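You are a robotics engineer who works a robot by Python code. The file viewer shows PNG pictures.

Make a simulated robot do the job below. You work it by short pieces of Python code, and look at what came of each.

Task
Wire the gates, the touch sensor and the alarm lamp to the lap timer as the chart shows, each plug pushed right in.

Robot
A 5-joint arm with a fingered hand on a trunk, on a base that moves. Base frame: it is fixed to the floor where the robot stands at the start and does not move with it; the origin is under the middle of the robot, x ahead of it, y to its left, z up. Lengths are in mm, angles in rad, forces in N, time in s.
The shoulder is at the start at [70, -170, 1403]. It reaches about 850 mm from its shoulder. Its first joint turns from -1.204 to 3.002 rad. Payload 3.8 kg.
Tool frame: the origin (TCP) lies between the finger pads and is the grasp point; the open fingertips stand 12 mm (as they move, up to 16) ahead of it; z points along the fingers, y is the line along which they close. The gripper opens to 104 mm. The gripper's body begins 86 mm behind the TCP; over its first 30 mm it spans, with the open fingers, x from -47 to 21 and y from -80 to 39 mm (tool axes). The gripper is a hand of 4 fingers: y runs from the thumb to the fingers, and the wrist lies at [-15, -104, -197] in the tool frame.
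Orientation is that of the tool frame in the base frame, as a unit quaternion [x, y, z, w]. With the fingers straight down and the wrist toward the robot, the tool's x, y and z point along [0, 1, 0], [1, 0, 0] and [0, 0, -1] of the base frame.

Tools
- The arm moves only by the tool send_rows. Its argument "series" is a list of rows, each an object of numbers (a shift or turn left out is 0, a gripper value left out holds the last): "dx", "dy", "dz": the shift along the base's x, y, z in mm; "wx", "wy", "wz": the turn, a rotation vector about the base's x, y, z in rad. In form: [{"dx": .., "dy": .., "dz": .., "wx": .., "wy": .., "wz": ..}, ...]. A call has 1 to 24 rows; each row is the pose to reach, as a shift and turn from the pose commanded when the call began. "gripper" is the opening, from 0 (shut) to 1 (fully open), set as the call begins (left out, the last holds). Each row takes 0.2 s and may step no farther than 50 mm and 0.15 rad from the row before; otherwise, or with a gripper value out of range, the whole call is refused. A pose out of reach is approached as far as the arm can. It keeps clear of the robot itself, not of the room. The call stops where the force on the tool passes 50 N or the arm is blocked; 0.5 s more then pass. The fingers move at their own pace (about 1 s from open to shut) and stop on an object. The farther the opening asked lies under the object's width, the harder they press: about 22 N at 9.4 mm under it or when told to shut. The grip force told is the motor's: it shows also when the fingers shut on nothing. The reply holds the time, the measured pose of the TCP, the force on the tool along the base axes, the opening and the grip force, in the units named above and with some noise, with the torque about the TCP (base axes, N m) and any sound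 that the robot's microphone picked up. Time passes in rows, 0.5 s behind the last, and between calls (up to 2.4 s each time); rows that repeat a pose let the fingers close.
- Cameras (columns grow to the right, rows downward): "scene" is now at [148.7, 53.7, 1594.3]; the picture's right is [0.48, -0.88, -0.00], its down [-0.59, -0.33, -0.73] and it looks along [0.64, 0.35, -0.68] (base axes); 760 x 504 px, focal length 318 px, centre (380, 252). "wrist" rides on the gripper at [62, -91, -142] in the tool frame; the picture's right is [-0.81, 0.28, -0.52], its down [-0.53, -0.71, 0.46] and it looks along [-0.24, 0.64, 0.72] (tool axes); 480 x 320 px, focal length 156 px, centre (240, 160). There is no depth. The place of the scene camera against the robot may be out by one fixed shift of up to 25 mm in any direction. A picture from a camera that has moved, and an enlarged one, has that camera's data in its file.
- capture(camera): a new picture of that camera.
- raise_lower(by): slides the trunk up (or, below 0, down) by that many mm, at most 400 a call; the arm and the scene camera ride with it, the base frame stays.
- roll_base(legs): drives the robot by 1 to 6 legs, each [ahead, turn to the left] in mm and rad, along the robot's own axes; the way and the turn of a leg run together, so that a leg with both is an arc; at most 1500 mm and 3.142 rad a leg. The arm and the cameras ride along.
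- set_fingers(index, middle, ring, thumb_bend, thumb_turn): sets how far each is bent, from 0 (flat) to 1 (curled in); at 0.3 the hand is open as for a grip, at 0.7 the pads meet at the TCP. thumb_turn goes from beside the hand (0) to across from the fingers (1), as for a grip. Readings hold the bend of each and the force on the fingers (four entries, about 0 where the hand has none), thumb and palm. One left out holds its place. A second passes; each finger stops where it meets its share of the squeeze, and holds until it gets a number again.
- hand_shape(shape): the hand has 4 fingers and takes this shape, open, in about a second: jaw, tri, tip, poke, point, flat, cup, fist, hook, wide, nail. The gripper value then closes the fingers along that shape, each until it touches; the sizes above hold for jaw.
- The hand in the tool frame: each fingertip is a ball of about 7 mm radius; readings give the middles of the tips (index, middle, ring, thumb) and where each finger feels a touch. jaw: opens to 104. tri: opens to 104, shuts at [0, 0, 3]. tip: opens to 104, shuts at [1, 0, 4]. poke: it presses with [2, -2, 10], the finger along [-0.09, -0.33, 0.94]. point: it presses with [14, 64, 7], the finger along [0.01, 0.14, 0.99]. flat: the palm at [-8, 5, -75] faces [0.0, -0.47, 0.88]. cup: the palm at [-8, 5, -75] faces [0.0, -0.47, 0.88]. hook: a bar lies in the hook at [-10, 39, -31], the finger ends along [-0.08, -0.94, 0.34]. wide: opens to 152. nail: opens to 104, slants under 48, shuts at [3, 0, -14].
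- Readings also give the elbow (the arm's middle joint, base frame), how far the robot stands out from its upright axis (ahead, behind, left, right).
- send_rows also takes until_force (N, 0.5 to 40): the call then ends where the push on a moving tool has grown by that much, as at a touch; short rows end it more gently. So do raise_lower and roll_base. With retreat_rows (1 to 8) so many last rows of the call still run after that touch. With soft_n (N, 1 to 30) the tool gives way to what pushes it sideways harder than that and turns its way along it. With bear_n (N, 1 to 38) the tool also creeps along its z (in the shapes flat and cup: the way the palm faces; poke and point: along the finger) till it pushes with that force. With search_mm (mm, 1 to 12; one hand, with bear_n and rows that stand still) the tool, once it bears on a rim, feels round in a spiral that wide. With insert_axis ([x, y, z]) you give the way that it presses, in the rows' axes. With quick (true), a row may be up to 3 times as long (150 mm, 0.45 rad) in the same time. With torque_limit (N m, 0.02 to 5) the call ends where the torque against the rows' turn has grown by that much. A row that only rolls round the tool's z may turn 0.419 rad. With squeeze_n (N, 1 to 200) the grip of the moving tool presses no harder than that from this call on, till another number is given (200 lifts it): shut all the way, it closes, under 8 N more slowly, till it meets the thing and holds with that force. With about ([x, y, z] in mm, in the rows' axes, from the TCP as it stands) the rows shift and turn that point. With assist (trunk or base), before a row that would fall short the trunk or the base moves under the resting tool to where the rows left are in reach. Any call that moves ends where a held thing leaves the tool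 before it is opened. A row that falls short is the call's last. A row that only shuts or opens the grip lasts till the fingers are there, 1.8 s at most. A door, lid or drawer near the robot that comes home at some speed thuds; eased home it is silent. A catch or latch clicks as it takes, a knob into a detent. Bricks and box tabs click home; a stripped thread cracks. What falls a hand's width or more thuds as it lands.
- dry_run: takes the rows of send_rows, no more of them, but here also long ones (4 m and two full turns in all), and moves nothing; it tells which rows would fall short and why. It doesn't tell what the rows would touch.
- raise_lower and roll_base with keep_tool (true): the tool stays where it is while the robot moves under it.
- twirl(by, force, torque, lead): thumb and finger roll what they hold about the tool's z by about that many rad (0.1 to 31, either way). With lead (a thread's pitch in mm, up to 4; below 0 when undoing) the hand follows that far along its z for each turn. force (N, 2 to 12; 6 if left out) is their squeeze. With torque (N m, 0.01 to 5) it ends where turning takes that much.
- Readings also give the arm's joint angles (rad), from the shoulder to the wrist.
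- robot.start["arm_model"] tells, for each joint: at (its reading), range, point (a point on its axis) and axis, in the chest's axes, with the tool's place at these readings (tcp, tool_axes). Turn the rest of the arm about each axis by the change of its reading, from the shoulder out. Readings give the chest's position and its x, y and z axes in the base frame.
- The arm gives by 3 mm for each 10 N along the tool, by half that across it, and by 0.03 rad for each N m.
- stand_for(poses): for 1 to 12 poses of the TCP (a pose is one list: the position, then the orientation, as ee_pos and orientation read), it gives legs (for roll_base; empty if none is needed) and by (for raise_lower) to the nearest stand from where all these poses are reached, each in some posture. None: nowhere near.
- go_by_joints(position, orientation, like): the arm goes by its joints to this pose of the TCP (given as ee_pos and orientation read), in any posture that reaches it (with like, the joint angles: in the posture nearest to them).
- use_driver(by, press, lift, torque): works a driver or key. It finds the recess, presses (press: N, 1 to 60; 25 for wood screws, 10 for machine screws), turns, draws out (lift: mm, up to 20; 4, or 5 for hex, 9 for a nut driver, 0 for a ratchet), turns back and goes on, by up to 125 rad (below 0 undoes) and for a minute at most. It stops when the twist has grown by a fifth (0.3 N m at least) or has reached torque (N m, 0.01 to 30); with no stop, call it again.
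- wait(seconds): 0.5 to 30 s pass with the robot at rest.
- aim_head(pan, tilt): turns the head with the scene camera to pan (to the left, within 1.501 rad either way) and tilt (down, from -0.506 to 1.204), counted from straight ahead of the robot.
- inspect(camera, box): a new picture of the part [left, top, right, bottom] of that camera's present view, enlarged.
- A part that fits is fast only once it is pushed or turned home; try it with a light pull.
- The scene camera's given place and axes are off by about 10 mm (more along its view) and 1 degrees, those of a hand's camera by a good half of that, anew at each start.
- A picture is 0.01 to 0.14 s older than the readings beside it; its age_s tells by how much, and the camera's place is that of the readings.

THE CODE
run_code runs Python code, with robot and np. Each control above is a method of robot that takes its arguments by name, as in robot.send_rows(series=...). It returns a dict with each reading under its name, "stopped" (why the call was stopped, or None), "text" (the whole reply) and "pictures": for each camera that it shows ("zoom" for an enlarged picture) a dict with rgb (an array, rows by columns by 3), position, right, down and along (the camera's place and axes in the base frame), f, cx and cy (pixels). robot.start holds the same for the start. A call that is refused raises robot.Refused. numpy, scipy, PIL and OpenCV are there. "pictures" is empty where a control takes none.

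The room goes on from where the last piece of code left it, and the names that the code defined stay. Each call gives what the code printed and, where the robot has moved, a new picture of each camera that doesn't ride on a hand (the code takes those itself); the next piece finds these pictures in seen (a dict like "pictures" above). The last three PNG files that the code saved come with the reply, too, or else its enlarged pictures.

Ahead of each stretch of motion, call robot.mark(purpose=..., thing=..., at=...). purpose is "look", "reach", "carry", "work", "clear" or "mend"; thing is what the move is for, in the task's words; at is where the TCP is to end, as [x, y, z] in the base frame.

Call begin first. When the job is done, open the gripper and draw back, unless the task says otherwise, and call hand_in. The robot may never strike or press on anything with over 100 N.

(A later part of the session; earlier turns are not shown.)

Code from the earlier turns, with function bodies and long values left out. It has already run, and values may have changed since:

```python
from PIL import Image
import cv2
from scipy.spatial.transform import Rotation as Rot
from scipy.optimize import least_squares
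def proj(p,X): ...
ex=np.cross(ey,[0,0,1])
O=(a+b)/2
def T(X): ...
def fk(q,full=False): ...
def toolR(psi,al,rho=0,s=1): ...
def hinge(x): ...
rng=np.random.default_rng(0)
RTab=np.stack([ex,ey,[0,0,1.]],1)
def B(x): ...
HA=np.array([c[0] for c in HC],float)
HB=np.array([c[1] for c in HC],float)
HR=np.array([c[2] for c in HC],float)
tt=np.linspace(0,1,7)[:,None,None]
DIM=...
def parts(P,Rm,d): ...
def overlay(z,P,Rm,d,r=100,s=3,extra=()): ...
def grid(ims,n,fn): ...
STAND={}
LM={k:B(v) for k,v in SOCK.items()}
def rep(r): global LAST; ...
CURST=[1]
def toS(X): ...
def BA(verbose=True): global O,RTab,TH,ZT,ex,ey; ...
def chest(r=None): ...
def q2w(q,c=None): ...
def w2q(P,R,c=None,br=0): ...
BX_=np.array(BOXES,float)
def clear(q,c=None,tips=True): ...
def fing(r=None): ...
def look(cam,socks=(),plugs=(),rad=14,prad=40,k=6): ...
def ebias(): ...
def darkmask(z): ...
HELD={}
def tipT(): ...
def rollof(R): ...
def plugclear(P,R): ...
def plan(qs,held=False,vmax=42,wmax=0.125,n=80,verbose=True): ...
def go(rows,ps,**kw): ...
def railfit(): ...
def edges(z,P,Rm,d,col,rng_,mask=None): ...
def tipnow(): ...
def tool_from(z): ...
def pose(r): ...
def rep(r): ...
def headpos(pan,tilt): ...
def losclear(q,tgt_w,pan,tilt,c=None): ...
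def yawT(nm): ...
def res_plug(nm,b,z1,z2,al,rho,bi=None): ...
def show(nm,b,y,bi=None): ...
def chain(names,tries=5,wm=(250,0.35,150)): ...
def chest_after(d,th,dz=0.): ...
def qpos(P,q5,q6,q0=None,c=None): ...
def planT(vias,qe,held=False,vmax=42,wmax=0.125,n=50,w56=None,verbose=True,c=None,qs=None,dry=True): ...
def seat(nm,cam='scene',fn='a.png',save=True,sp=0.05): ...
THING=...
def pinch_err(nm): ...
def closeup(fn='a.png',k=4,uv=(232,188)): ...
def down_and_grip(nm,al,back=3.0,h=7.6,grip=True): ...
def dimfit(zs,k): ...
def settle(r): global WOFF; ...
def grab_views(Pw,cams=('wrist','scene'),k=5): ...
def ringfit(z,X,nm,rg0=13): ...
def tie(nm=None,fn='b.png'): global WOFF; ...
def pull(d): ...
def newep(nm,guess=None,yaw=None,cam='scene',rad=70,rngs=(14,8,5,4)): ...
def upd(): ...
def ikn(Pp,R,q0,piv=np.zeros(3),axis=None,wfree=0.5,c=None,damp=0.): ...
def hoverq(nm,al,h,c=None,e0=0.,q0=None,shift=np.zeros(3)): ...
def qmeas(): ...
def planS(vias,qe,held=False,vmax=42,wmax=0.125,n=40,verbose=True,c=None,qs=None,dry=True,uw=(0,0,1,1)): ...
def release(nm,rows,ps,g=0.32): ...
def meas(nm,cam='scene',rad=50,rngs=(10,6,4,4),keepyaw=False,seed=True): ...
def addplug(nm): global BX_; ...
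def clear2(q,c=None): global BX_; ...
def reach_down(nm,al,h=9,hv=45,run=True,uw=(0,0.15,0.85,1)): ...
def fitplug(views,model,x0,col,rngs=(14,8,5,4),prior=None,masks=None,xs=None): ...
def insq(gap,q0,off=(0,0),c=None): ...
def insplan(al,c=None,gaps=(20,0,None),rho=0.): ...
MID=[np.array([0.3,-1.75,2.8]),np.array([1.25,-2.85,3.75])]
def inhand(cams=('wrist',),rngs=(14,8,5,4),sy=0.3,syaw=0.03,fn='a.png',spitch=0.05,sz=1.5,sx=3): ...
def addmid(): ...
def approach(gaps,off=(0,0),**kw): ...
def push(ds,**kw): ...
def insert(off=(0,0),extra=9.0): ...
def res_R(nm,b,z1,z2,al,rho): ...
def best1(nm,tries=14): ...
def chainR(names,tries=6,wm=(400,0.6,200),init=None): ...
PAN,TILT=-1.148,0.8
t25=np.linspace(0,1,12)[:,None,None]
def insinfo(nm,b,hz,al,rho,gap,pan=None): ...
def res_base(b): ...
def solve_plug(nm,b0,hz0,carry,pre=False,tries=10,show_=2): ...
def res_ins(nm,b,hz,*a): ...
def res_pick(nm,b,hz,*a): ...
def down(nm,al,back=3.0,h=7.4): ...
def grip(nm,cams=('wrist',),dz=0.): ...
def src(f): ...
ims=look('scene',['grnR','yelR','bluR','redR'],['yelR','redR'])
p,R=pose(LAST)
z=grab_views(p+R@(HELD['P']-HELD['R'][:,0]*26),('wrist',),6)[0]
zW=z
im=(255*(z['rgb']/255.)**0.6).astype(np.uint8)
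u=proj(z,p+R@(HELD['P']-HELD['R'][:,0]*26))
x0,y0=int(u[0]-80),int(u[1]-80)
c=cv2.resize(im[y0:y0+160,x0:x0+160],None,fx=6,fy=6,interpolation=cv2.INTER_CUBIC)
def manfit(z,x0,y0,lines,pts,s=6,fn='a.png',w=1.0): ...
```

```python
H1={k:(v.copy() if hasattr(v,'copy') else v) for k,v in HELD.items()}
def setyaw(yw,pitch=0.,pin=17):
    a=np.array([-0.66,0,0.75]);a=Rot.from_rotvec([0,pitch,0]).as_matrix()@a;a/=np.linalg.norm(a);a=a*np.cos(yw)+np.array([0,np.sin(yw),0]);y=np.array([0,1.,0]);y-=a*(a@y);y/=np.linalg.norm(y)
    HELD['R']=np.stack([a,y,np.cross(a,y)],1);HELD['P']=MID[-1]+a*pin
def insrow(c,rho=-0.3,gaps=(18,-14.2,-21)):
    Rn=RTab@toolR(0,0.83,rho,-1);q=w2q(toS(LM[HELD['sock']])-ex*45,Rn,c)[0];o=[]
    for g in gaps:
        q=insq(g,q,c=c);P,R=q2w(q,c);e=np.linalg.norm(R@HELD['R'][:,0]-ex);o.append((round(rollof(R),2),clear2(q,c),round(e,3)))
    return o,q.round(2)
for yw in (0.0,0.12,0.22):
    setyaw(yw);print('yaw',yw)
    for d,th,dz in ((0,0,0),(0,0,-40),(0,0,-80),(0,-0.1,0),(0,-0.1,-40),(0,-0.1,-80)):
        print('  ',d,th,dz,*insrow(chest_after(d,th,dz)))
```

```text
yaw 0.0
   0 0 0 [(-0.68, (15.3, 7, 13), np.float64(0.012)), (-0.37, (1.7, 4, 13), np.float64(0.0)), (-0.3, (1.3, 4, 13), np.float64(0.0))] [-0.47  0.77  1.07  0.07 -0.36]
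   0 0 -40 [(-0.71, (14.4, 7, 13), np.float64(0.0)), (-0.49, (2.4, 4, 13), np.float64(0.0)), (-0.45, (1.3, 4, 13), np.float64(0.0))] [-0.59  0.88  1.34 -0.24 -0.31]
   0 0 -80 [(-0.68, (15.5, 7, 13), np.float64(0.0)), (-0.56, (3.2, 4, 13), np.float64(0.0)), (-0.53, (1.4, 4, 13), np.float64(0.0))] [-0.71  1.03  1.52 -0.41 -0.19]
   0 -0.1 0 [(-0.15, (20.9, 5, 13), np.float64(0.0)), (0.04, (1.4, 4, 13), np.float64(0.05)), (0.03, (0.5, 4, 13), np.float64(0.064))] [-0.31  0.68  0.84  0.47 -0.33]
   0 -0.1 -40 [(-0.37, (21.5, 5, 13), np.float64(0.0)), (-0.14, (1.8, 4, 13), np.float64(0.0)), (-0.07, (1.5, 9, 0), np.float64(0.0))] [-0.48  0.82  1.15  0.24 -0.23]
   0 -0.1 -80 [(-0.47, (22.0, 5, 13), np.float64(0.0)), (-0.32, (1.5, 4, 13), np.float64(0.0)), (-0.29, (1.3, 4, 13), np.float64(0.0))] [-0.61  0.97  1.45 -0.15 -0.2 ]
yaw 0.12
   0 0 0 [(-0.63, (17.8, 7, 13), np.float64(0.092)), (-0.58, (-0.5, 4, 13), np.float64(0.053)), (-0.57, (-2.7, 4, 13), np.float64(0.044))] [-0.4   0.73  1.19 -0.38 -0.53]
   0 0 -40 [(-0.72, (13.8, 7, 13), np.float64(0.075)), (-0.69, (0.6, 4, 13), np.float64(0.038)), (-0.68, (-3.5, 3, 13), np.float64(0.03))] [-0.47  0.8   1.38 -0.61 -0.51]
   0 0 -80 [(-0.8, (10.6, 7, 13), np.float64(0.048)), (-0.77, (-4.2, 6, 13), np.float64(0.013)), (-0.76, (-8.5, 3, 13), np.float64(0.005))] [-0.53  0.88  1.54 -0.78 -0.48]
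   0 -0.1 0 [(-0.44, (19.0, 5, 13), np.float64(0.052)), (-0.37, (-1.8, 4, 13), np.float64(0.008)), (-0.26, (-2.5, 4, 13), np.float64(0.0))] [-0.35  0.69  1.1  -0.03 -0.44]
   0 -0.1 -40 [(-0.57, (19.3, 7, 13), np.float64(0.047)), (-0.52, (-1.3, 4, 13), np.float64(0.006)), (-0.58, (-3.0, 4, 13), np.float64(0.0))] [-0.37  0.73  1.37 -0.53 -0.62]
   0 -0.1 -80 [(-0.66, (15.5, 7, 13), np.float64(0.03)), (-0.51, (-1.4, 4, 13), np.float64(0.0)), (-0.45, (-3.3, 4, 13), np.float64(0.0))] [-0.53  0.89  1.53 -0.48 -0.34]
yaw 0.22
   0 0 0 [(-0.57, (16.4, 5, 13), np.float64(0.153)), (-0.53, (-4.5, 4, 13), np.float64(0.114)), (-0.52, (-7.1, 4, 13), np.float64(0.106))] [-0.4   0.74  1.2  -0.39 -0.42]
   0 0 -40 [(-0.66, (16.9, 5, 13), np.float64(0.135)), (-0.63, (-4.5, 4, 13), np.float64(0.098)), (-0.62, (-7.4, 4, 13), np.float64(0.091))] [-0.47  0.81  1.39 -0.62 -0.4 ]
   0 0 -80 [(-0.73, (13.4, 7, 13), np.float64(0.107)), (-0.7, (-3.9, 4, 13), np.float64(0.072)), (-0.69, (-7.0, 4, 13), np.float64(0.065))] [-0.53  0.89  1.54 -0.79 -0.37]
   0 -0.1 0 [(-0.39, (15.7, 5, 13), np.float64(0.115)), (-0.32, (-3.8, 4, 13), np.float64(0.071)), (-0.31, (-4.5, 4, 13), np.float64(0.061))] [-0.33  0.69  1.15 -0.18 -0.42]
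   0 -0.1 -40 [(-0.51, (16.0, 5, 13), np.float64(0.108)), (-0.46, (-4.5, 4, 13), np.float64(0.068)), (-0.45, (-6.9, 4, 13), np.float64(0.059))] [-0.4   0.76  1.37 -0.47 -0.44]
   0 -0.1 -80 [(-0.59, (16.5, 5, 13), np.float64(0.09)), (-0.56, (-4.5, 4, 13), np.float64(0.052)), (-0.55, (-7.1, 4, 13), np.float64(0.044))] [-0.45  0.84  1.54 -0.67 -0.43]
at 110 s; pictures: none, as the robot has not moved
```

```python
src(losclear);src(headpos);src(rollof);print(PAN,TILT)
def visq(q,c,pan,X):
    cp,cR=c;C=cp+cR@headpos(pan,TILT);p,R,pts,_=fk(q,True);A=np.vstack([p+HA@R.T,pts[1],pts[2]])@cR.T+cp;Bq=np.vstack([p+HB@R.T,pts[2],pts[3]])@cR.T+cp;r_=np.r_[HR,68,45]
    S=A*(1-t25)+Bq*t25-X;d=(C-X)/np.linalg.norm(C-X);a_=np.maximum(S@d,0);v=(np.linalg.norm(S-a_[...,None]*d,axis=-1)-r_).min(0);return round(float(v.min()),1),int(v.argmin())
def insrow2(c,rho=-0.2,gaps=(10,-14.2,-20),pan=-0.8):
    Rn=RTab@toolR(0,0.83,rho,-1);q=np.array([-0.5,0.8,1.3,0.1,-0.2]);o=[];cl=[];es=[]
    for g in gaps:
        q=insq(g,q,c=c);P,R=q2w(q,c);es.append(np.linalg.norm(R@HELD['R'][:,0]-ex)+np.linalg.norm(P+R@tipT()-toS(LM[HELD['sock']])+ex*g)/100);o.append(round(rollof(R),2));cl.append(clear2(q,c))
        if g==gaps[0]: v=visq(q,c,pan,P+R@tipT())
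    return o,min(cl),round(max(es),3),v,q.round(2).tolist()
for d,th,dz in ((0,-0.2,-40),(0,-0.2,-80),(0,-0.25,-80),(0,-0.3,-80),(0,-0.3,-120),(-40,-0.15,-60),(-40,-0.25,-100),(-80,-0.1,-60),(-80,-0.2,-100)):
    c=chest_after(d,th,dz);print(d,th,dz,T(c[0]).round())
    for yw in (0.05,0.13,0.22):
        setyaw(yw);print('    ',yw,*insrow2(c))
```

```text
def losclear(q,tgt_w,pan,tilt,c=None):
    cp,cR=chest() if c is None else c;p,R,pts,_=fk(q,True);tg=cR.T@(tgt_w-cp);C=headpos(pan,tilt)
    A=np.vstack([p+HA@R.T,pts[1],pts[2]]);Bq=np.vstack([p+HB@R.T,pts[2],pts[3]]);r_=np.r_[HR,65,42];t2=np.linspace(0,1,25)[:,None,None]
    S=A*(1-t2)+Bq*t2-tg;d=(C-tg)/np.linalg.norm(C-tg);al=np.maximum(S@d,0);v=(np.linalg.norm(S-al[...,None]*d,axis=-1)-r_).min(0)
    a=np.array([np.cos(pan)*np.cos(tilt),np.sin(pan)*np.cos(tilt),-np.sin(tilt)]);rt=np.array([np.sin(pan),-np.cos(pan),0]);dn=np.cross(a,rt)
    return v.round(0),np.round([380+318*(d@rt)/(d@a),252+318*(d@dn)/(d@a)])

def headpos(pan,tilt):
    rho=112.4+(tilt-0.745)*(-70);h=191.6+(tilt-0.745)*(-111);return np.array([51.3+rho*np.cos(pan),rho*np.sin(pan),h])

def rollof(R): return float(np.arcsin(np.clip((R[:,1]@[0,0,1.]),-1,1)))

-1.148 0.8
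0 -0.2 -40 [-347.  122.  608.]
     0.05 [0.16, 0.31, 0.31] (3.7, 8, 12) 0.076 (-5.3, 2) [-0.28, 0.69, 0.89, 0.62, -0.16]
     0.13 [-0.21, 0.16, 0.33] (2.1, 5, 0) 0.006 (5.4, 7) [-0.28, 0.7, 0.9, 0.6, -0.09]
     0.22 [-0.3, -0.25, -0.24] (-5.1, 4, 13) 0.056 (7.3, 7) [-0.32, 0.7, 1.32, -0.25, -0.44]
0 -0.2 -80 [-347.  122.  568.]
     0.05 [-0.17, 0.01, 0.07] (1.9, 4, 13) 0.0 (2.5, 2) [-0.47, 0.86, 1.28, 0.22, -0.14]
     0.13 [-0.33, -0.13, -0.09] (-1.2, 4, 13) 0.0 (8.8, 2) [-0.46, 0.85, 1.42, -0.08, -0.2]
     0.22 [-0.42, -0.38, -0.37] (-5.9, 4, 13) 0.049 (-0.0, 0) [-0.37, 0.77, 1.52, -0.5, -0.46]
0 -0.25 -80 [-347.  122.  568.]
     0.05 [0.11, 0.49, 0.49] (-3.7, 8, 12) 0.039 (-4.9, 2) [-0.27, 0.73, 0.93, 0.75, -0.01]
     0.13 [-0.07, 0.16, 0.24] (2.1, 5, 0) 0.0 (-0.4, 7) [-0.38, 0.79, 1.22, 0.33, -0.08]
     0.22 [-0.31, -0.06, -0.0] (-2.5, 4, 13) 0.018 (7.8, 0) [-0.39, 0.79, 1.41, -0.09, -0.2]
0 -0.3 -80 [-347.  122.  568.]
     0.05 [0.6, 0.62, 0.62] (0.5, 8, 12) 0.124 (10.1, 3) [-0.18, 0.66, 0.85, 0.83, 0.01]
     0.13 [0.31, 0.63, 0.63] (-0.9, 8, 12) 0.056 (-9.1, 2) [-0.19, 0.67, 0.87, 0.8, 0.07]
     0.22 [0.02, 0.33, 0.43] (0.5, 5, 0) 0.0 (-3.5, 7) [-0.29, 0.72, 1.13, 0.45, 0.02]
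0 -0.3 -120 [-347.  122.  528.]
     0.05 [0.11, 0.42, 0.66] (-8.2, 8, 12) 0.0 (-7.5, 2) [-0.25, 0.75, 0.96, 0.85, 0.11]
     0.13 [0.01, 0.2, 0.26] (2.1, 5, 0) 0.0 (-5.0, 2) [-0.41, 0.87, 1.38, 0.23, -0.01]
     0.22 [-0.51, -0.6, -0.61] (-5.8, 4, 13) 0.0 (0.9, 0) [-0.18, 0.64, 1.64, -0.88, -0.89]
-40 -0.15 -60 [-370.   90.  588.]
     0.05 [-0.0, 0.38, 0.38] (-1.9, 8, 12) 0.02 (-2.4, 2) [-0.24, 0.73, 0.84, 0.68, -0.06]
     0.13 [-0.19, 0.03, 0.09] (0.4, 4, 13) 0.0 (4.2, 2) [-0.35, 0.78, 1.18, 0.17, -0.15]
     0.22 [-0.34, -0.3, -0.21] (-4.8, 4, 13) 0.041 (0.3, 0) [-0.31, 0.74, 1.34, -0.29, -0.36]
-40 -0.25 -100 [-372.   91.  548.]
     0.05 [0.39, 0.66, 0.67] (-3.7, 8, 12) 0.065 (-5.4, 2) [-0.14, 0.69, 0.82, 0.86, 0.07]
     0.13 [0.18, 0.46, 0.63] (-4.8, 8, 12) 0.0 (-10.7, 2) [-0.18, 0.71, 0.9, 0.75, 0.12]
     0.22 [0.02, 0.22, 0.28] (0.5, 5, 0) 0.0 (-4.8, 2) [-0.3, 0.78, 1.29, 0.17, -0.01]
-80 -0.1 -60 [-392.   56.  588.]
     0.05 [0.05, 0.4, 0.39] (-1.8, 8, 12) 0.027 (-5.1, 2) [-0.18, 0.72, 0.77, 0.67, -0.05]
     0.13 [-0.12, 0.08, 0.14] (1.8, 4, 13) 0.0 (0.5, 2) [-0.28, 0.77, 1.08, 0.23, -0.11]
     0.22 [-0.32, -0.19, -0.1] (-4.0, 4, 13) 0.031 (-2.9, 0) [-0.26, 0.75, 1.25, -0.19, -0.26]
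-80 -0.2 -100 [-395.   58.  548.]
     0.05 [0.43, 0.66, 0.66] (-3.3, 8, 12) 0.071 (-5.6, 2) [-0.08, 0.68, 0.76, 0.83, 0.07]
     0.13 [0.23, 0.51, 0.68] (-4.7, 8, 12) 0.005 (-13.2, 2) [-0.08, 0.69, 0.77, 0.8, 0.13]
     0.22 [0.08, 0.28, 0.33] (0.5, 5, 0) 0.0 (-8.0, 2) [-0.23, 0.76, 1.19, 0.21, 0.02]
at 110 s; pictures: none, as the robot has not moved
```

```python
setyaw(0.15);c0=chest();res=[]
for x in (200,230,260,280):
  for y in (10,30,50):
    for zt in (45,65):
      for rho in (-0.5,-0.25,0,0.25):
        X=B([x,y,zt]);a=HELD['R'][:,0]
        def f(q):
            P,R=q2w(q);aw=R@a;return np.r_[P+R@tipT()-X,100*aw[2],100*(rollof(R)-rho)]
        s=least_squares(f,[-0.5,0.8,1.3,0.1,-0.2]);q=s.x;P,R=q2w(q)
        if s.cost>1: continue
        aw=RTab.T@R@a
        v=[min(visq(q,c0,pan,P+R@tipT()-R@a*u)[0] for u in (0,10,18)) for pan in (-1.148,-0.8)]
        res.append((v[0],v[1],x,y,zt,rho,round(np.arctan2(aw[1],aw[0]),2),clear2(q),q.round(2).tolist()))
res.sort(key=lambda r:-max(r[0],r[1]))
for r in res[:25]: print(r)
```

```text
(-12.5, 6.7, 200, 50, 65, -0.5, np.float64(0.88), (92.0, 9, 12), [-0.87, 0.81, 1.36, 0.33, -0.95])
(-13.9, 6.6, 200, 50, 45, -0.5, np.float64(0.79), (93.1, 9, 12), [-0.81, 0.73, 1.33, 0.27, -0.96])
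(-12.6, 6.6, 200, 50, 65, 0.25, np.float64(0.53), (102.4, 9, 12), [-0.68, 0.71, 0.94, 0.99, -0.28])
(-10.1, 6.6, 230, 30, 65, 0.25, np.float64(0.48), (69.4, 9, 12), [-0.61, 0.72, 0.79, 1.05, -0.23])
(-7.7, 5.6, 230, 50, 65, 0.25, np.float64(0.48), (77.4, 9, 12), [-0.61, 0.72, 0.87, 0.98, -0.24])
(-9.1, 5.4, 230, 50, 45, -0.5, np.float64(0.71), (68.6, 9, 12), [-0.75, 0.75, 1.29, 0.24, -0.89])
(-11.5, 5.2, 230, 30, 45, -0.5, np.float64(0.74), (59.8, 9, 12), [-0.77, 0.76, 1.23, 0.33, -0.89])
(-10.0, 5.2, 230, 30, 65, -0.5, np.float64(0.84), (59.9, 9, 12), [-0.84, 0.83, 1.26, 0.39, -0.89])
(-7.0, 5.2, 260, 10, 65, 0.25, np.float64(0.41), (38.5, 9, 12), [-0.52, 0.73, 0.63, 1.11, -0.19])
(-7.7, 5.1, 230, 50, 65, -0.5, np.float64(0.81), (68.2, 9, 12), [-0.82, 0.82, 1.32, 0.3, -0.88])
(-13.8, 5.0, 200, 50, 45, 0.25, np.float64(0.46), (104.0, 9, 12), [-0.62, 0.65, 0.87, 0.97, -0.3])
(-12.2, 4.9, 230, 10, 65, 0.25, np.float64(0.47), (66.0, 9, 12), [-0.6, 0.72, 0.71, 1.12, -0.23])
(-1.4, 4.8, 280, 50, 45, -0.5, np.float64(0.56), (35.5, 5, 13), [-0.65, 0.76, 1.23, 0.14, -0.77])
(-12.0, 4.7, 230, 10, 65, -0.5, np.float64(0.86), (57.2, 9, 12), [-0.85, 0.84, 1.19, 0.47, -0.9])
(-4.5, 4.7, 260, 50, 45, -0.5, np.float64(0.63), (47.8, 9, 12), [-0.69, 0.76, 1.25, 0.19, -0.82])
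(-5.1, 4.4, 260, 30, 65, 0.25, np.float64(0.42), (44.3, 9, 12), [-0.54, 0.73, 0.72, 1.04, -0.19])
(-13.7, 4.3, 230, 10, 45, 0.25, np.float64(0.4), (66.8, 9, 12), [-0.53, 0.67, 0.62, 1.11, -0.25])
(-15.2, 4.1, 200, 30, 65, 0.25, np.float64(0.53), (96.5, 9, 12), [-0.67, 0.71, 0.86, 1.06, -0.28])
(-6.6, 4.1, 260, 30, 45, -0.5, np.float64(0.66), (34.8, 9, 12), [-0.71, 0.77, 1.19, 0.28, -0.82])
(-11.5, 4.0, 230, 30, 45, 0.25, np.float64(0.41), (70.5, 9, 12), [-0.54, 0.67, 0.71, 1.04, -0.25])
(-13.6, 3.9, 230, 10, 45, -0.5, np.float64(0.76), (56.7, 9, 12), [-0.79, 0.77, 1.17, 0.41, -0.9])
(-3.4, 3.9, 280, 30, 45, -0.5, np.float64(0.59), (21.0, 9, 12), [-0.67, 0.78, 1.17, 0.23, -0.78])
(-15.0, 3.8, 200, 30, 65, -0.5, np.float64(0.91), (85.8, 9, 12), [-0.89, 0.82, 1.3, 0.42, -0.96])
(-8.6, 3.8, 260, 10, 45, -0.5, np.float64(0.68), (29.3, 9, 12), [-0.73, 0.78, 1.13, 0.36, -0.83])
(-2.9, 3.8, 260, 50, 65, -0.5, np.float64(0.72), (48.7, 9, 12), [-0.76, 0.83, 1.29, 0.25, -0.81])
at 110 s; pictures: none, as the robot has not moved
```

```python
setyaw(0.17);c0=chest();qs=qmeas();qf=np.array([-0.40,0.80,1.30,0.12,-0.12])
def visv(q,c,pan,X):
    cp,cR=c;C=cp+cR@headpos(pan,TILT);p,R,pts,_=fk(q,True);A=np.vstack([p+HA@R.T,pts[1],pts[2]])@cR.T+cp;Bq=np.vstack([p+HB@R.T,pts[2],pts[3]])@cR.T+cp;r_=np.r_[HR,68,45]
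    S=A*(1-t25)+Bq*t25-X;d=(C-X)/np.linalg.norm(C-X);a_=np.maximum(S@d,0);return (np.linalg.norm(S-a_[...,None]*d,axis=-1)-r_).min(0)
for pan in (-1.148,-0.8,-0.55):
  out=[]
  for k in range(14):
    def f(q):
        P,R=q2w(q);a=R@HELD['R'][:,0];tip=P+R@tipT();t=T(tip)
        v=np.r_[visv(q,c0,pan,tip),visv(q,c0,pan,tip-a*14)];v=np.delete(v,[5,9,18,22])
        return np.r_[hinge(9-v)/1.5,(q-qf)/0.3,hinge(t[0]-285)/5,hinge(65-t[2])/5,hinge(t[1]-170)/10,hinge(20-clear2(q)[0])/3]
    s=least_squares(f,qf+rng.normal(0,0.25,5),max_nfev=40);out.append((s.cost,s.x))
  out.sort(key=lambda a:a[0]);last=-1
  for cst,q in out[:8]:
    if cst-last<0.1: continue
    last=cst;P,R=q2w(q);a=R@HELD['R'][:,0];tip=P+R@tipT();print(pan,round(cst,1),q.round(2),'tip',T(tip).round(),'axis',(RTab.T@a).round(2),'roll',round(rollof(R),2),visq(q,c0,pan,tip),visq(q,c0,pan,tip-14*a),clear2(q))
```

```text
-1.148 2.4 [-0.58  0.75  1.45 -0.21 -0.62] tip [285. 110.  65.] axis [ 0.92  0.38 -0.04] roll -0.45 (11.1, 7) (8.5, 7) (20.9, 9, 13)
-1.148 3.0 [-0.71  0.78  1.33  0.78 -0.15] tip [184. 172. 120.] axis [0.8  0.6  0.01] roll 0.41 (11.8, 11) (8.6, 6) (132.9, 9, 13)
-0.8 2.5 [-0.7   0.76  1.35  0.71 -0.15] tip [183. 171. 110.] axis [ 0.82  0.57 -0.02] roll 0.38 (14.9, 7) (8.6, 6) (131.0, 9, 13)
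-0.8 2.7 [-0.67  0.82  1.46 -0.25 -0.61] tip [286.  59.  65.] axis [ 0.92  0.39 -0.09] roll -0.57 (11.1, 7) (8.5, 7) (24.2, 5, 13)
-0.55 2.3 [-0.69  0.77  1.35  0.68 -0.16] tip [194. 171. 108.] axis [ 0.83  0.56 -0.02] roll 0.35 (14.9, 7) (8.6, 6) (121.7, 9, 13)
-0.55 3.0 [-0.71  0.85  1.46 -0.27 -0.62] tip [286.  35.  64.] axis [ 0.91  0.39 -0.12] roll -0.63 (11.1, 7) (8.5, 7) (37.0, 9, 12)
at 110 s; pictures: none, as the robot has not moved
```

```python
setyaw(0.17);c2=chest_after(0,-0.25,-80);q=np.array([-0.5,0.85,1.4,0.0,-0.2])
for g in (-20,-14,10,25,40):
    q=insq(g,q,c=c2);P,R=q2w(q,c2);a=R@HELD['R'][:,0];tip=P+R@tipT();print(g,q.round(2),'roll',round(rollof(R),2),(RTab.T@a).round(3),[visq(q,c2,pan,tip) for pan in (-1.148,-0.8,-0.6)],[visq(q,c2,pan,tip-14*a) for pan in (-1.148,-0.8,-0.6)],clear2(q,c2))
X=B([321-50,20,50]);a=HELD['R'][:,0]
for rho in (-0.45,-0.3,-0.15):
    s=least_squares(lambda q:(lambda P,R:np.r_[P+R@tipT()-X,100*(R@a)[2],100*(rollof(R)-rho)])(*q2w(q,c2)),q);qv=s.x;P,R=q2w(qv,c2);tip=P+R@tipT();aw=R@a
    print(rho,qv.round(2),(RTab.T@aw).round(3),[visq(qv,c2,pan,tip) for pan in (-1.148,-0.8,-0.6)],[visq(qv,c2,pan,tip-14*aw) for pan in (-1.148,-0.8,-0.6)],'now at',T(q2w(qv)[0]).round(),clear(qv),plugclear(*q2w(qv)))
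```

```text
-20 [-0.4   0.8   1.32  0.12 -0.13] roll 0.12 [ 1.  0. -0.] [(-7.9, 2), (-9.6, 2), (-10.4, 2)] [(-14.0, 2), (-12.6, 2), (-11.3, 2)] (1.4, 5, 0)
-14 [-0.42  0.8   1.38  0.04 -0.17] roll 0.06 [ 1. -0. -0.] [(-5.6, 2), (-6.2, 2), (-7.4, 2)] [(-13.7, 2), (-14.3, 2), (-15.4, 2)] (0.5, 4, 13)
10 [-0.45  0.78  1.56 -0.28 -0.34] roll -0.17 [ 1. -0. -0.] [(5.2, 7), (3.4, 7), (2.3, 7)] [(-4.0, 2), (-4.5, 2), (-5.8, 2)] (10.2, 5, 13)
25 [-0.43  0.73  1.65 -0.53 -0.54] roll -0.37 [ 1.     0.002 -0.005] [(4.7, 0), (8.6, 0), (10.2, 7)] [(-4.2, 0), (-0.1, 0), (1.8, 0)] (22.0, 5, 13)
40 [-0.46  0.73  1.7  -0.58 -0.54] roll -0.39 [ 1.     0.007 -0.025] [(3.5, 0), (7.3, 0), (9.0, 0)] [(-5.4, 0), (-1.3, 0), (0.5, 0)] (33.6, 5, 13)
-0.45 [-0.59  0.82  1.73 -0.45 -0.6 ] [ 0.981  0.192 -0.   ] [(12.3, 7), (11.1, 7), (10.3, 7)] [(7.5, 0), (8.3, 7), (7.2, 7)] now at [245. 165. 130.] (71.1, 9, 0) 71.4
-0.3 [-0.65  0.9   1.67 -0.2  -0.45] [0.969 0.246 0.   ] [(5.9, 7), (5.2, 7), (4.7, 7)] [(2.9, 2), (1.3, 7), (0.2, 7)] now at [245. 164. 131.] (68.4, 9, 0) 70.7
-0.15 [-0.68  0.94  1.57  0.06 -0.33] [0.953 0.302 0.   ] [(1.2, 7), (1.8, 7), (2.0, 7)] [(-4.0, 7), (-5.9, 7), (-7.1, 7)] now at [246. 162. 131.] (65.7, 9, 0) 69.9
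at 110 s; pictures: none, as the robot has not moved
```

```python
qv=np.array([-0.56,0.80,1.73,-0.49,-0.60]);P,R=q2w(qv);tip=P+R@tipT();print(T(P).round(),visq(qv,c0,-1.148,tip),visq(qv,c0,-1.148,tip-14*R@HELD['R'][:,0]),T(q2w(qv,c2)[0]).round())
rows,ps=plan([qv],held=True)
print([ (round(float(np.linalg.norm(T(p_)-[280,400,40])))) for p_,_ in ps])
```

```text
[246. 167. 128.] (12.9, 7) (4.1, 0) [239.  18.  47.]
   [  40. -131.  117.] (105.0, 9, 11) 108.6 [-0.82  0.67  1.83 -1.81  1.53]
   [  59. -108.  103.] (88.7, 5, 11) 94.3 [-0.79  0.68  1.82 -1.68  1.31]
   [ 79. -84.  92.] (75.8, 5, 11) 82.6 [-0.77  0.7   1.81 -1.54  1.1 ]
   [100. -58.  84.] (66.5, 5, 11) 73.8 [-0.74  0.71  1.8  -1.41  0.88]
   [122. -31.  79.] (60.9, 5, 11) 68.1 [-0.71  0.72  1.79 -1.28  0.67]
   [146.  -1.  77.] (59.0, 5, 11) 65.8 [-0.69  0.74  1.78 -1.14  0.45]
   [169.  30.  79.] (61.0, 5, 11) 67.6 [-0.66  0.75  1.77 -1.01  0.24]
   [192.  63.  85.] (67.2, 5, 11) 68.6 [-0.64  0.76  1.76 -0.87  0.02]
   [213.  98.  95.] (66.8, 5, 14) 52.4 [-0.61  0.78  1.75 -0.74 -0.2 ]
   [232. 135. 111.] (74.8, 9, 14) 56.5 [-0.58  0.79  1.74 -0.61 -0.41]
   [246. 167. 128.] (69.9, 9, 0) 69.9 [-0.56  0.8   1.73 -0.49 -0.6 ]
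22 rows: every row is in reach
[582, 570, 555, 539, 524, 508, 491, 475, 458, 441, 424, 407, 389, 371, 353, 335, 318, 301, 284, 268, 257, 251]
at 110 s; pictures: scene
```

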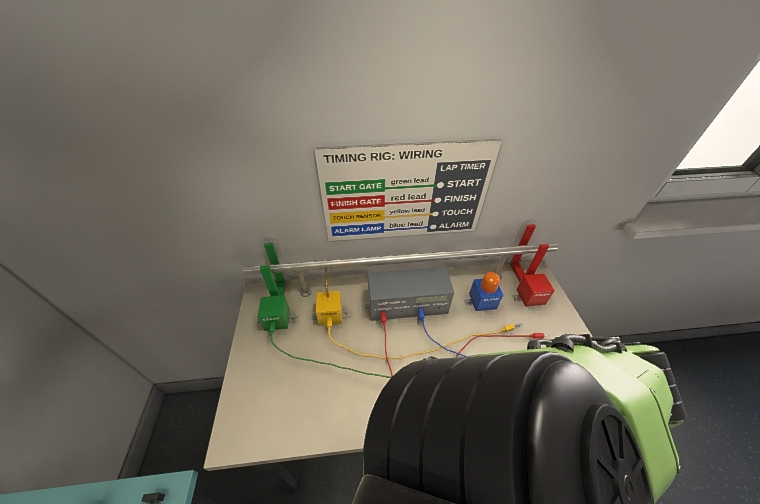

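```python
robot.mark(purpose='carry',thing=THING['grnR'],at=(toS(LM['grnR'])-ex*20).tolist())
r=go(rows,ps);fing();addmid()
p,R=pose(LAST);vs=grab_views(p+R@(HELD['P']-HELD['R'][:,0]*10),('scene','wrist'),6)
ims=[cv2.resize((255*(z['rgb']/255.)**0.7).astype(np.uint8),None,fx=1.9,fy=1.9,interpolation=cv2.INTER_CUBIC) for z in vs];Image.fromarray(ims[0]).save('a.png');Image.fromarray(ims[1]).save('b.png')
```

```text
t 114.7 stop None | T [247.9 168.3 127.2] F [-0.5  0.6  0.3] w 8.4 gf 9.6 q [-0.562  0.803  1.738 -0.499 -0.593] base [-345.987  122.608    1.026] hz 648.6
    ['touch: [[1.6, 4.6, 4.0], -, -, [-2.0, -8.7, 3.2]]', "joints allow a turn about the tool's z of: [0.0, 0.0]"]
   err T [ 1.43  1.34 -0.6 ] [-0.002  0.003 -0.002]
   tips [[2.2, 8.8, 4.2], [-9.1, -1.3, -58.6], [-24.6, -4.4, -65.7], [-3.9, -13.6, 2.6]] bend [0.68, 1.0, 1.0, 0.65, 1.0] ff [9.7, 0.0, 0.1, 0.0, 9.7, 0.0]
at 115 s; pictures: scene, a.png, b.png
```

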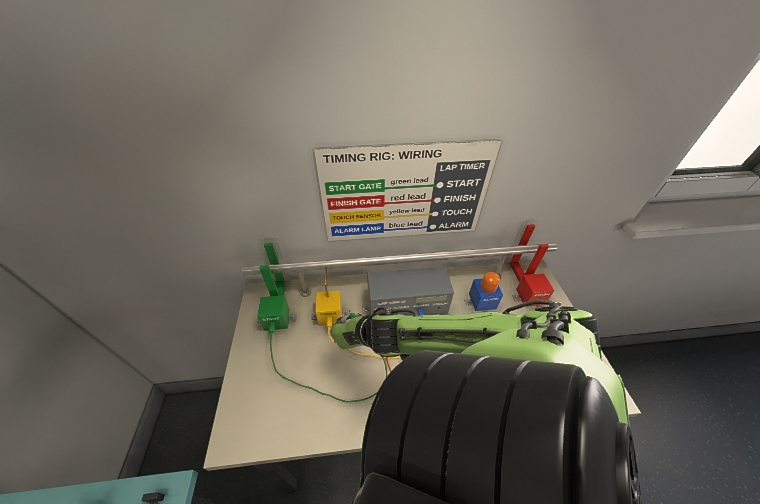

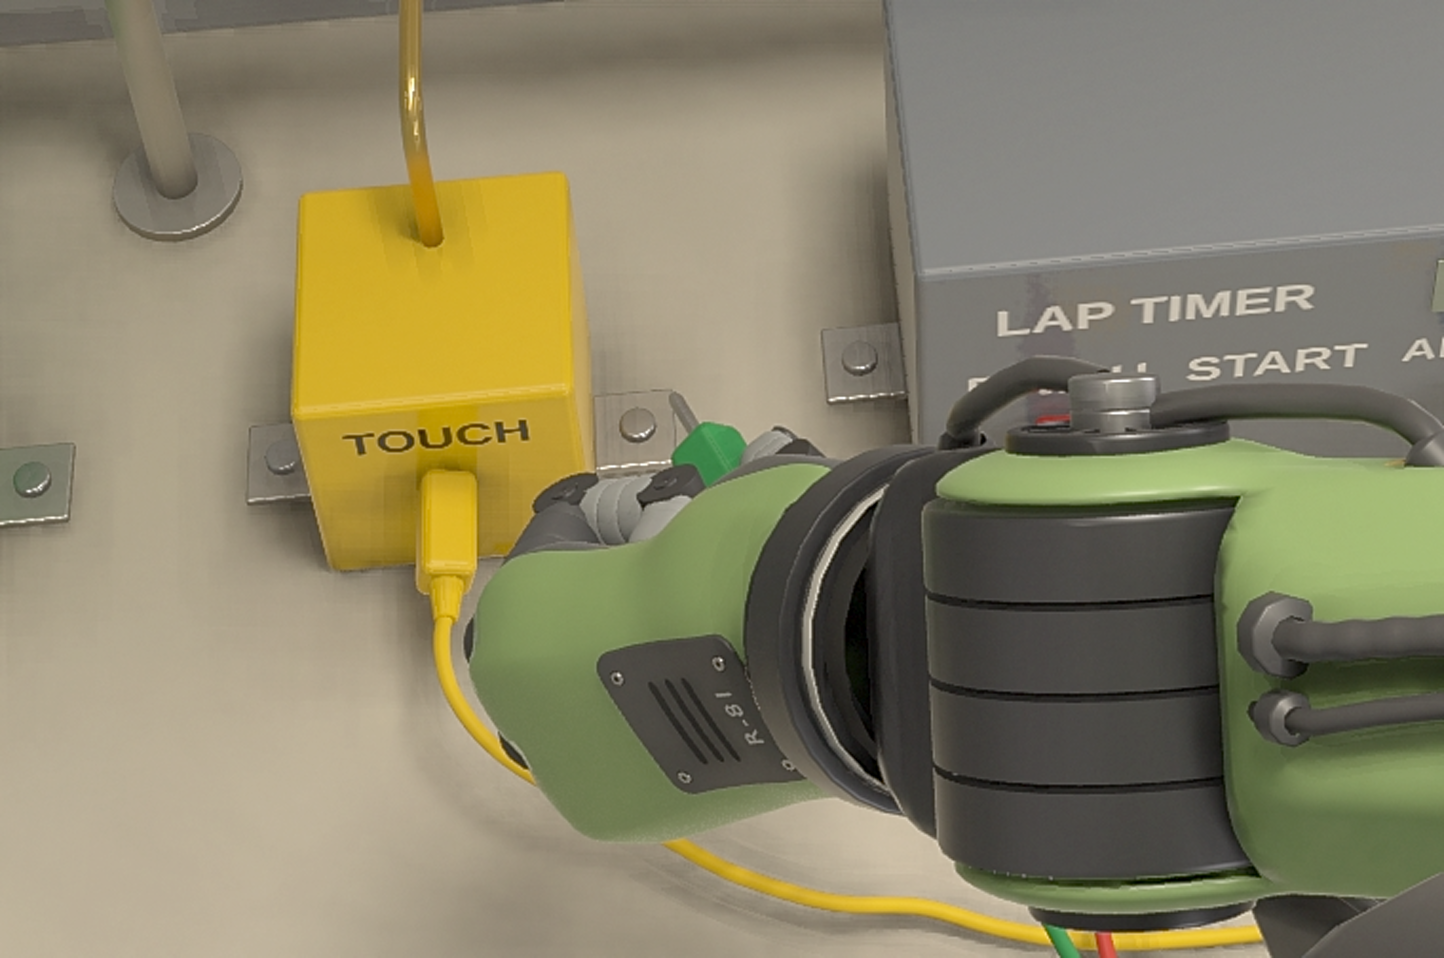

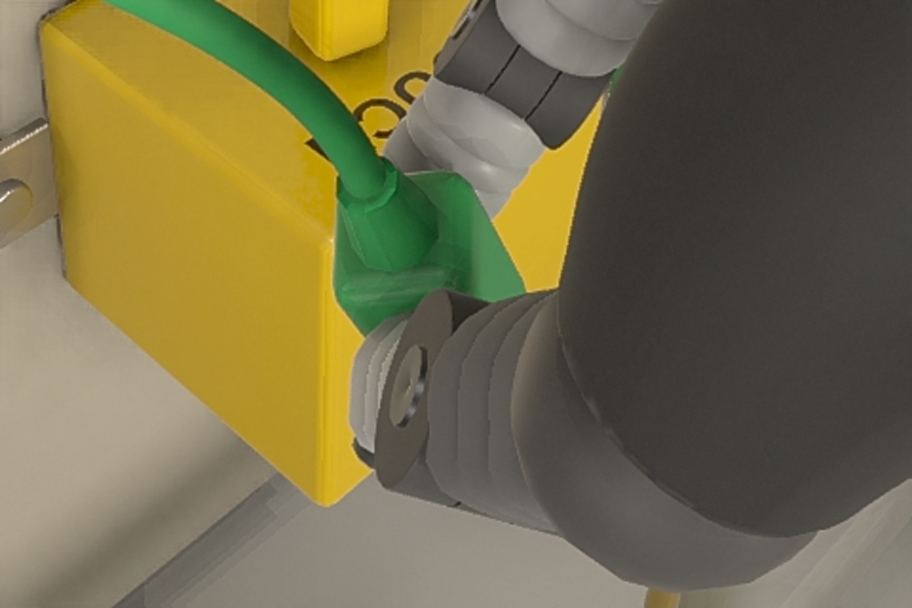

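```python
def seedfit(vs,pts):
    """pts: (view index, x along plug, (u,v))"""
    p,R=pose(LAST);P0,R0_=HELD['P'].copy(),HELD['R'].copy();mid=MID[-1]
    def loc(x): Rl=R0_@Rot.from_rotvec([0,x[3],x[4]]).as_matrix();return P0-R0_[:,0]*16+R0_@x[:3]+Rl[:,0]*16,Rl
    def f(x):
        Pl,Rl=loc(x);o=[]
        for i,xa,uv in pts: o+=list(proj(vs[i],p+R@(Pl+Rl[:,0]*xa))-np.array(uv))
        return np.r_[o,(mid-Pl)@Rl[:,1]/0.7,x[0]/4,x[2]/2]
    s=least_squares(f,np.zeros(5));HELD['P'],HELD['R']=loc(s.x);print(s.x.round(3),f(s.x).round(1),'axis',HELD['R'][:,0].round(3),'pinch',((mid-HELD['P'])@HELD['R']).round(1))
seedfit(vs,[(0,13.0,(677/1.9,398/1.9)),(1,-41,(367/1.9,183/1.9)),(1,-29.1,(396/1.9,228/1.9))])
MID[:]=MID[-1:]
vs=inhand(('scene','wrist'),rngs=(6,5,4,4),sy=0.8,syaw=0.1,spitch=0.1,sx=4);print(HELD['R'][:,0])
```

```text
[ 3.238  0.344 -2.612  0.023  0.017] [-0.8  1.1  0.2 -1.9 -0.1  2.4  0.4  0.8 -1.3] axis [-0.631  0.186  0.753] pinch [-20.8   0.3   2.1]
inhand dx [-1.1  -0.11  1.  ] [-0.072 -0.027 -0.019] [-0.1 -0.2 -0.1] fit 0.61 83 | pinch in plug [-19.7   0.3   1.2] tip T [283.07 178.69 125.95] axis T [ 0.92   0.392 -0.003]
[-0.654  0.168  0.737]
at 115 s; pictures: a.png
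```

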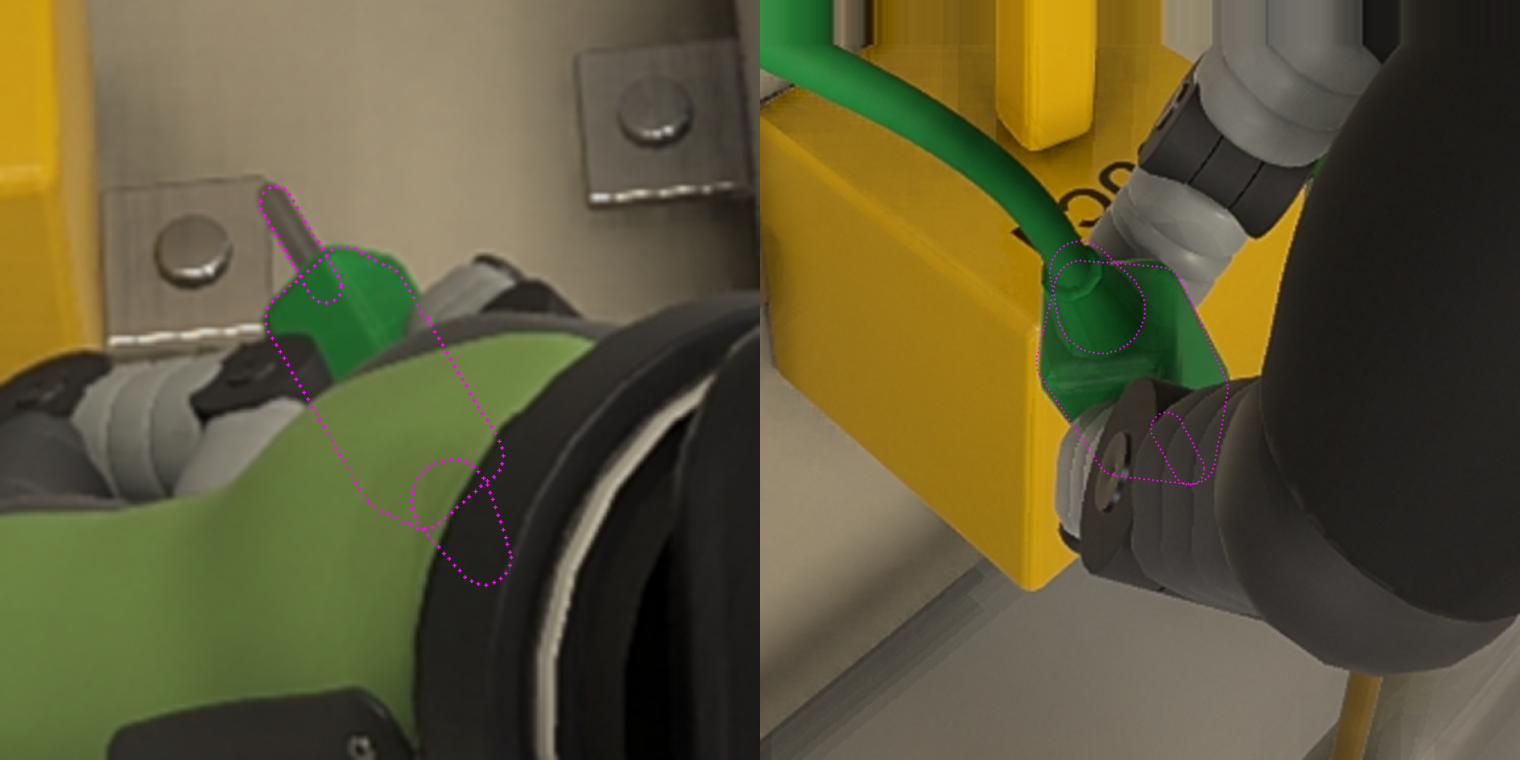

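```python
for d,th,dz in ((0,-0.22,-80),(0,-0.235,-80),(0,-0.25,-80),(0,-0.265,-80),(0,-0.24,-65),(0,-0.25,-65),(0,-0.27,-90)):
    c=chest_after(d,th,dz);print(d,th,dz,*insrow2(c,gaps=(15,5,-14.2,-22),pan=-0.9),T(q2w(qmeas(),c)[0]).round())
c=chest_after(0,-0.25,-80);q=np.array([-0.5,0.85,1.4,0.0,-0.2])
def clears(q,c=None):
    cp,cR=chest() if c is None else c;p,R,pts,_=fk(q,True)
    A=np.vstack([p+HA@R.T,pts[1],pts[2]]);Bq=np.vstack([p+HB@R.T,pts[2],pts[3]]);r_=np.r_[HR,75,58];S=((A*(1-tt)+Bq*tt)@cR.T+cp-O)@RTab
    d=(np.linalg.norm(np.maximum(0,np.maximum(BX_[:,0::2]-S[...,None,:],S[...,None,:]-BX_[:,1::2])),axis=-1)-r_[None,:,None]).min(0)
    return [(int(i),int(j),round(float(d[i,j]),1)) for i,j in zip(*np.where(d<9))]
for g in (15,0,-14.2): q=insq(g,q,c=c);print(g,round(rollof(q2w(q,c)[1]),2),clears(q,c))
```

```text
0 -0.22 -80 [-0.42, -0.48, -0.61, -0.64] (-4.6, 4, 13) 0.012 (3.8, 0) [-0.25, 0.67, 1.52, -0.76, -0.82] [244.  38.  47.]
0 -0.235 -80 [-0.39, -0.23, -0.05, 0.02] (-1.3, 4, 13) 0.002 (6.0, 0) [-0.43, 0.82, 1.39, -0.01, -0.17] [242.  29.  47.]
0 -0.25 -80 [-0.25, -0.14, 0.03, 0.11] (0.8, 4, 13) 0.0 (7.3, 7) [-0.41, 0.81, 1.34, 0.11, -0.12] [241.  20.  47.]
0 -0.265 -80 [-0.15, -0.05, 0.13, 0.23] (1.6, 5, 0) 0.0 (3.3, 7) [-0.38, 0.79, 1.26, 0.25, -0.07] [239.  11.  47.]
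0 -0.24 -65 [-0.34, -0.49, -0.59, -0.61] (-4.8, 4, 13) 0.001 (10.0, 0) [-0.21, 0.63, 1.46, -0.7, -0.86] [242.  26.  62.]
0 -0.25 -65 [-0.2, -0.08, 0.14, 0.26] (1.6, 5, 0) 0.0 (5.9, 7) [-0.35, 0.75, 1.16, 0.34, -0.08] [241.  20.  62.]
0 -0.27 -90 [-0.15, -0.06, 0.1, 0.18] (1.6, 5, 0) 0.0 (3.2, 7) [-0.4, 0.82, 1.34, 0.16, -0.08] [239.   8.  37.]
15 -0.25 []
0 -0.09 [(4, 14, 3.6), (5, 14, 4.6)]
-14.2 0.03 [(4, 14, 0.8), (5, 14, 1.8)]
at 115 s; pictures: none, as the robot has not moved
```

```python
robot.mark(purpose='carry',thing=THING['grnR'],at=(toS(LM['grnR'])-ex*20).tolist())
r=rep(robot.roll_base(legs=[[0,-0.26]]));CURST[0]=6;STAND[6]=STAND[5].copy();fing()
print(clear(qmeas()))
r=rep(robot.raise_lower(by=-80));fing();addmid()
ims=look('scene',['grnR','yelR','bluR','redR'],[]);grid(ims,4,'b.png')
p,R=pose(LAST);vs=grab_views(p+R@(HELD['P']+HELD['R'][:,0]*10),('scene',),5);Image.fromarray(cv2.resize((255*(vs[0]['rgb']/255.)**0.7).astype(np.uint8),None,fx=1.9,fy=1.9,interpolation=cv2.INTER_CUBIC)).save('a.png')
```

```text
t 116.0 stop None | T [239.2  14.8 126.8] F [-0.4  0.8  0.4] w 8.4 gf 9.4 q [-0.56   0.799  1.738 -0.501 -0.597] base [-345.881  123.106    0.764] hz 648.3
    ['touch: [[0.9, 4.6, 4.5], -, -, [-2.1, -9.6, 3.2]]']
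   tips [[2.2, 8.8, 4.2], [-9.1, -1.3, -58.6], [-24.6, -4.4, -65.7], [-2.8, -15.0, 1.8]] bend [0.68, 1.0, 1.0, 0.65, 1.0] ff [9.8, 0.0, 0.1, 0.0, 9.5, 0.1]
(71.2, 5, 0)
t 117.6 stop None | T [238.8  13.5  47.4] F [ 0.3  0.7 -1.4] w 8.4 gf 9.5 q [-0.56   0.803  1.738 -0.501 -0.595] base [-345.856  122.66     0.764] hz 568.1
    ['touch: [[1.8, 4.7, 4.0], -, -, [-0.9, -9.1, 3.3]]']
   tips [[2.2, 8.8, 4.2], [-9.1, -1.3, -58.6], [-24.6, -4.4, -65.7], [-1.4, -13.7, 3.2]] bend [0.67, 1.0, 1.0, 0.65, 1.0] ff [9.6, 0.1, 0.0, 0.0, 9.5, 0.1]
s23 grnR off px [ 0.3 -0.2] [8.0, 5.0, 47.0, 89.0] 
s23 yelR off px [ 0.2 -0.2] [14.0, 10.0, 50.0, 89.0] 
s23 bluR off px [ 0.3 -0.2] [11.0, 9.0, 53.0, 117.0] 
s23 redR off px [ 0.3 -0.4] [6.0, 5.0, 56.0, 142.0]
at 118 s; pictures: scene, b.png, a.png
```

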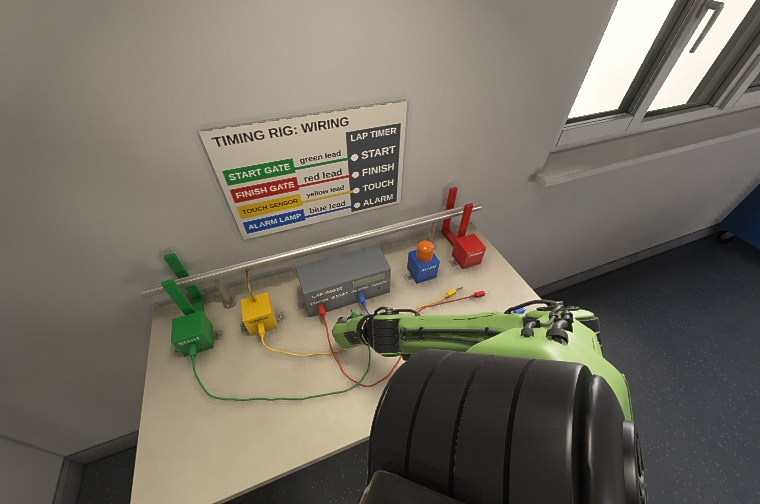

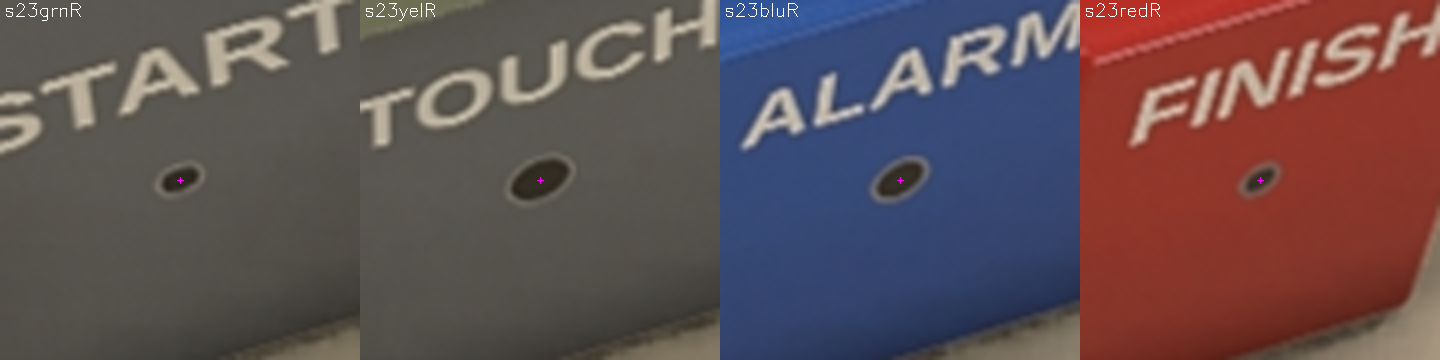

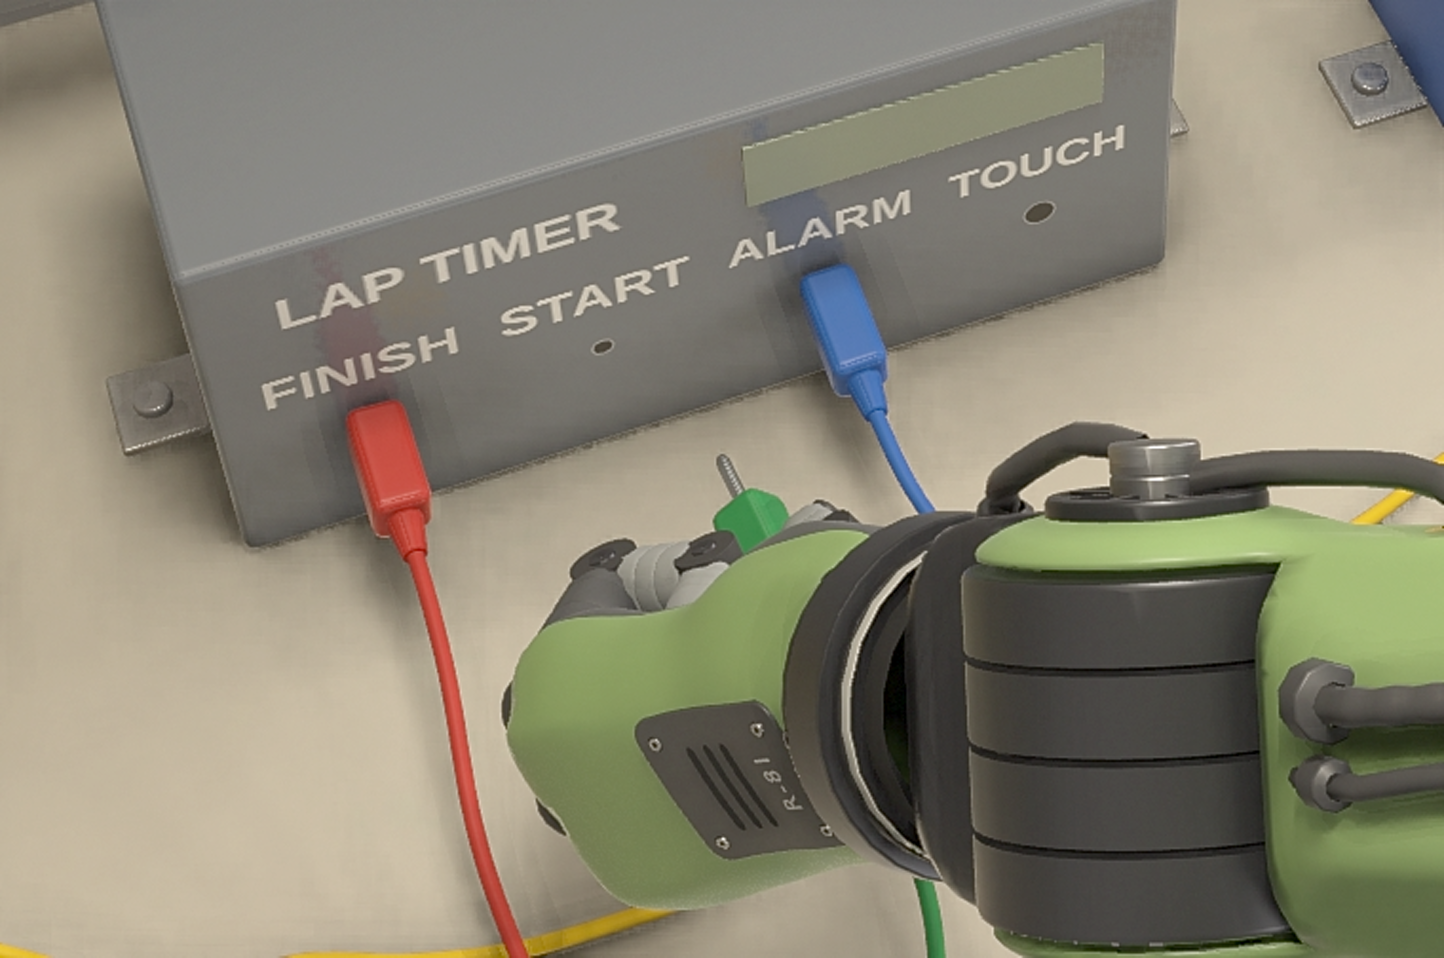

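```python
BA(False);print(STAND[6])
vs=inhand(('scene','wrist'),rngs=(6,5,4,4),sy=0.8,syaw=0.04,spitch=0.04,sx=2);print(HELD['R'][:,0]);tipnow()
q=qmeas()
for g in (30,20,12,5,0,-7,-14.2,-22):
    q=insq(g,q);P,R=q2w(q);print(g,round(rollof(R),2),(RTab.T@R@HELD['R'][:,0]).round(3),q.round(2),clears(q),visq(q,chest(),-1.148,P+R@tipT()))
```

```text
[0.122 0.18  0.   ]
inhand dx [ 0.04  0.32 -0.65] [-0.025 -0.01  -0.064] [ 0.5 -0.3  0.4] fit 0.13 90 | pinch in plug [-20.   -0.3   1.3] tip T [276.24  12.68  47.14] axis T [0.995 0.09  0.039]
[-0.671  0.106  0.734]
   tip rel socket [-45.4  -15.17   6.93] axis [0.09  0.039]
30 -0.09 [ 1. -0. -0.] [-0.54  0.82  1.59 -0.16 -0.27] [] (1.9, 7)
20 -0.02 [ 1.  0. -0.] [-0.52  0.83  1.53 -0.05 -0.21] [] (-1.2, 7)
12 0.04 [ 1. -0. -0.] [-0.5   0.83  1.47  0.04 -0.17] [] (-4.2, 2)
5 0.11 [ 1.  0. -0.] [-0.48  0.82  1.41  0.14 -0.14] [] (-7.0, 2)
0 0.16 [ 1. -0. -0.] [-0.46  0.82  1.35  0.21 -0.11] [] (-9.0, 2)
-7 0.25 [ 1.  0. -0.] [-0.42  0.8   1.26  0.34 -0.07] [] (-13.1, 2)
-14.2 0.4 [ 1.  0. -0.] [-0.35  0.77  1.1   0.55  0.  ] [(8, 13, 4.5), (9, 13, 8.6)] (-5.2, 2)
-22 0.53 [ 1.    -0.013  0.003] [-0.27  0.73  0.94  0.73  0.05] [(5, 0, 2.9), (7, 0, 5.6), (8, 13, -4.0), (9, 0, 4.4), (9, 13, 3.0)] (2.5, 3)
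at 118 s; pictures: a.png
```

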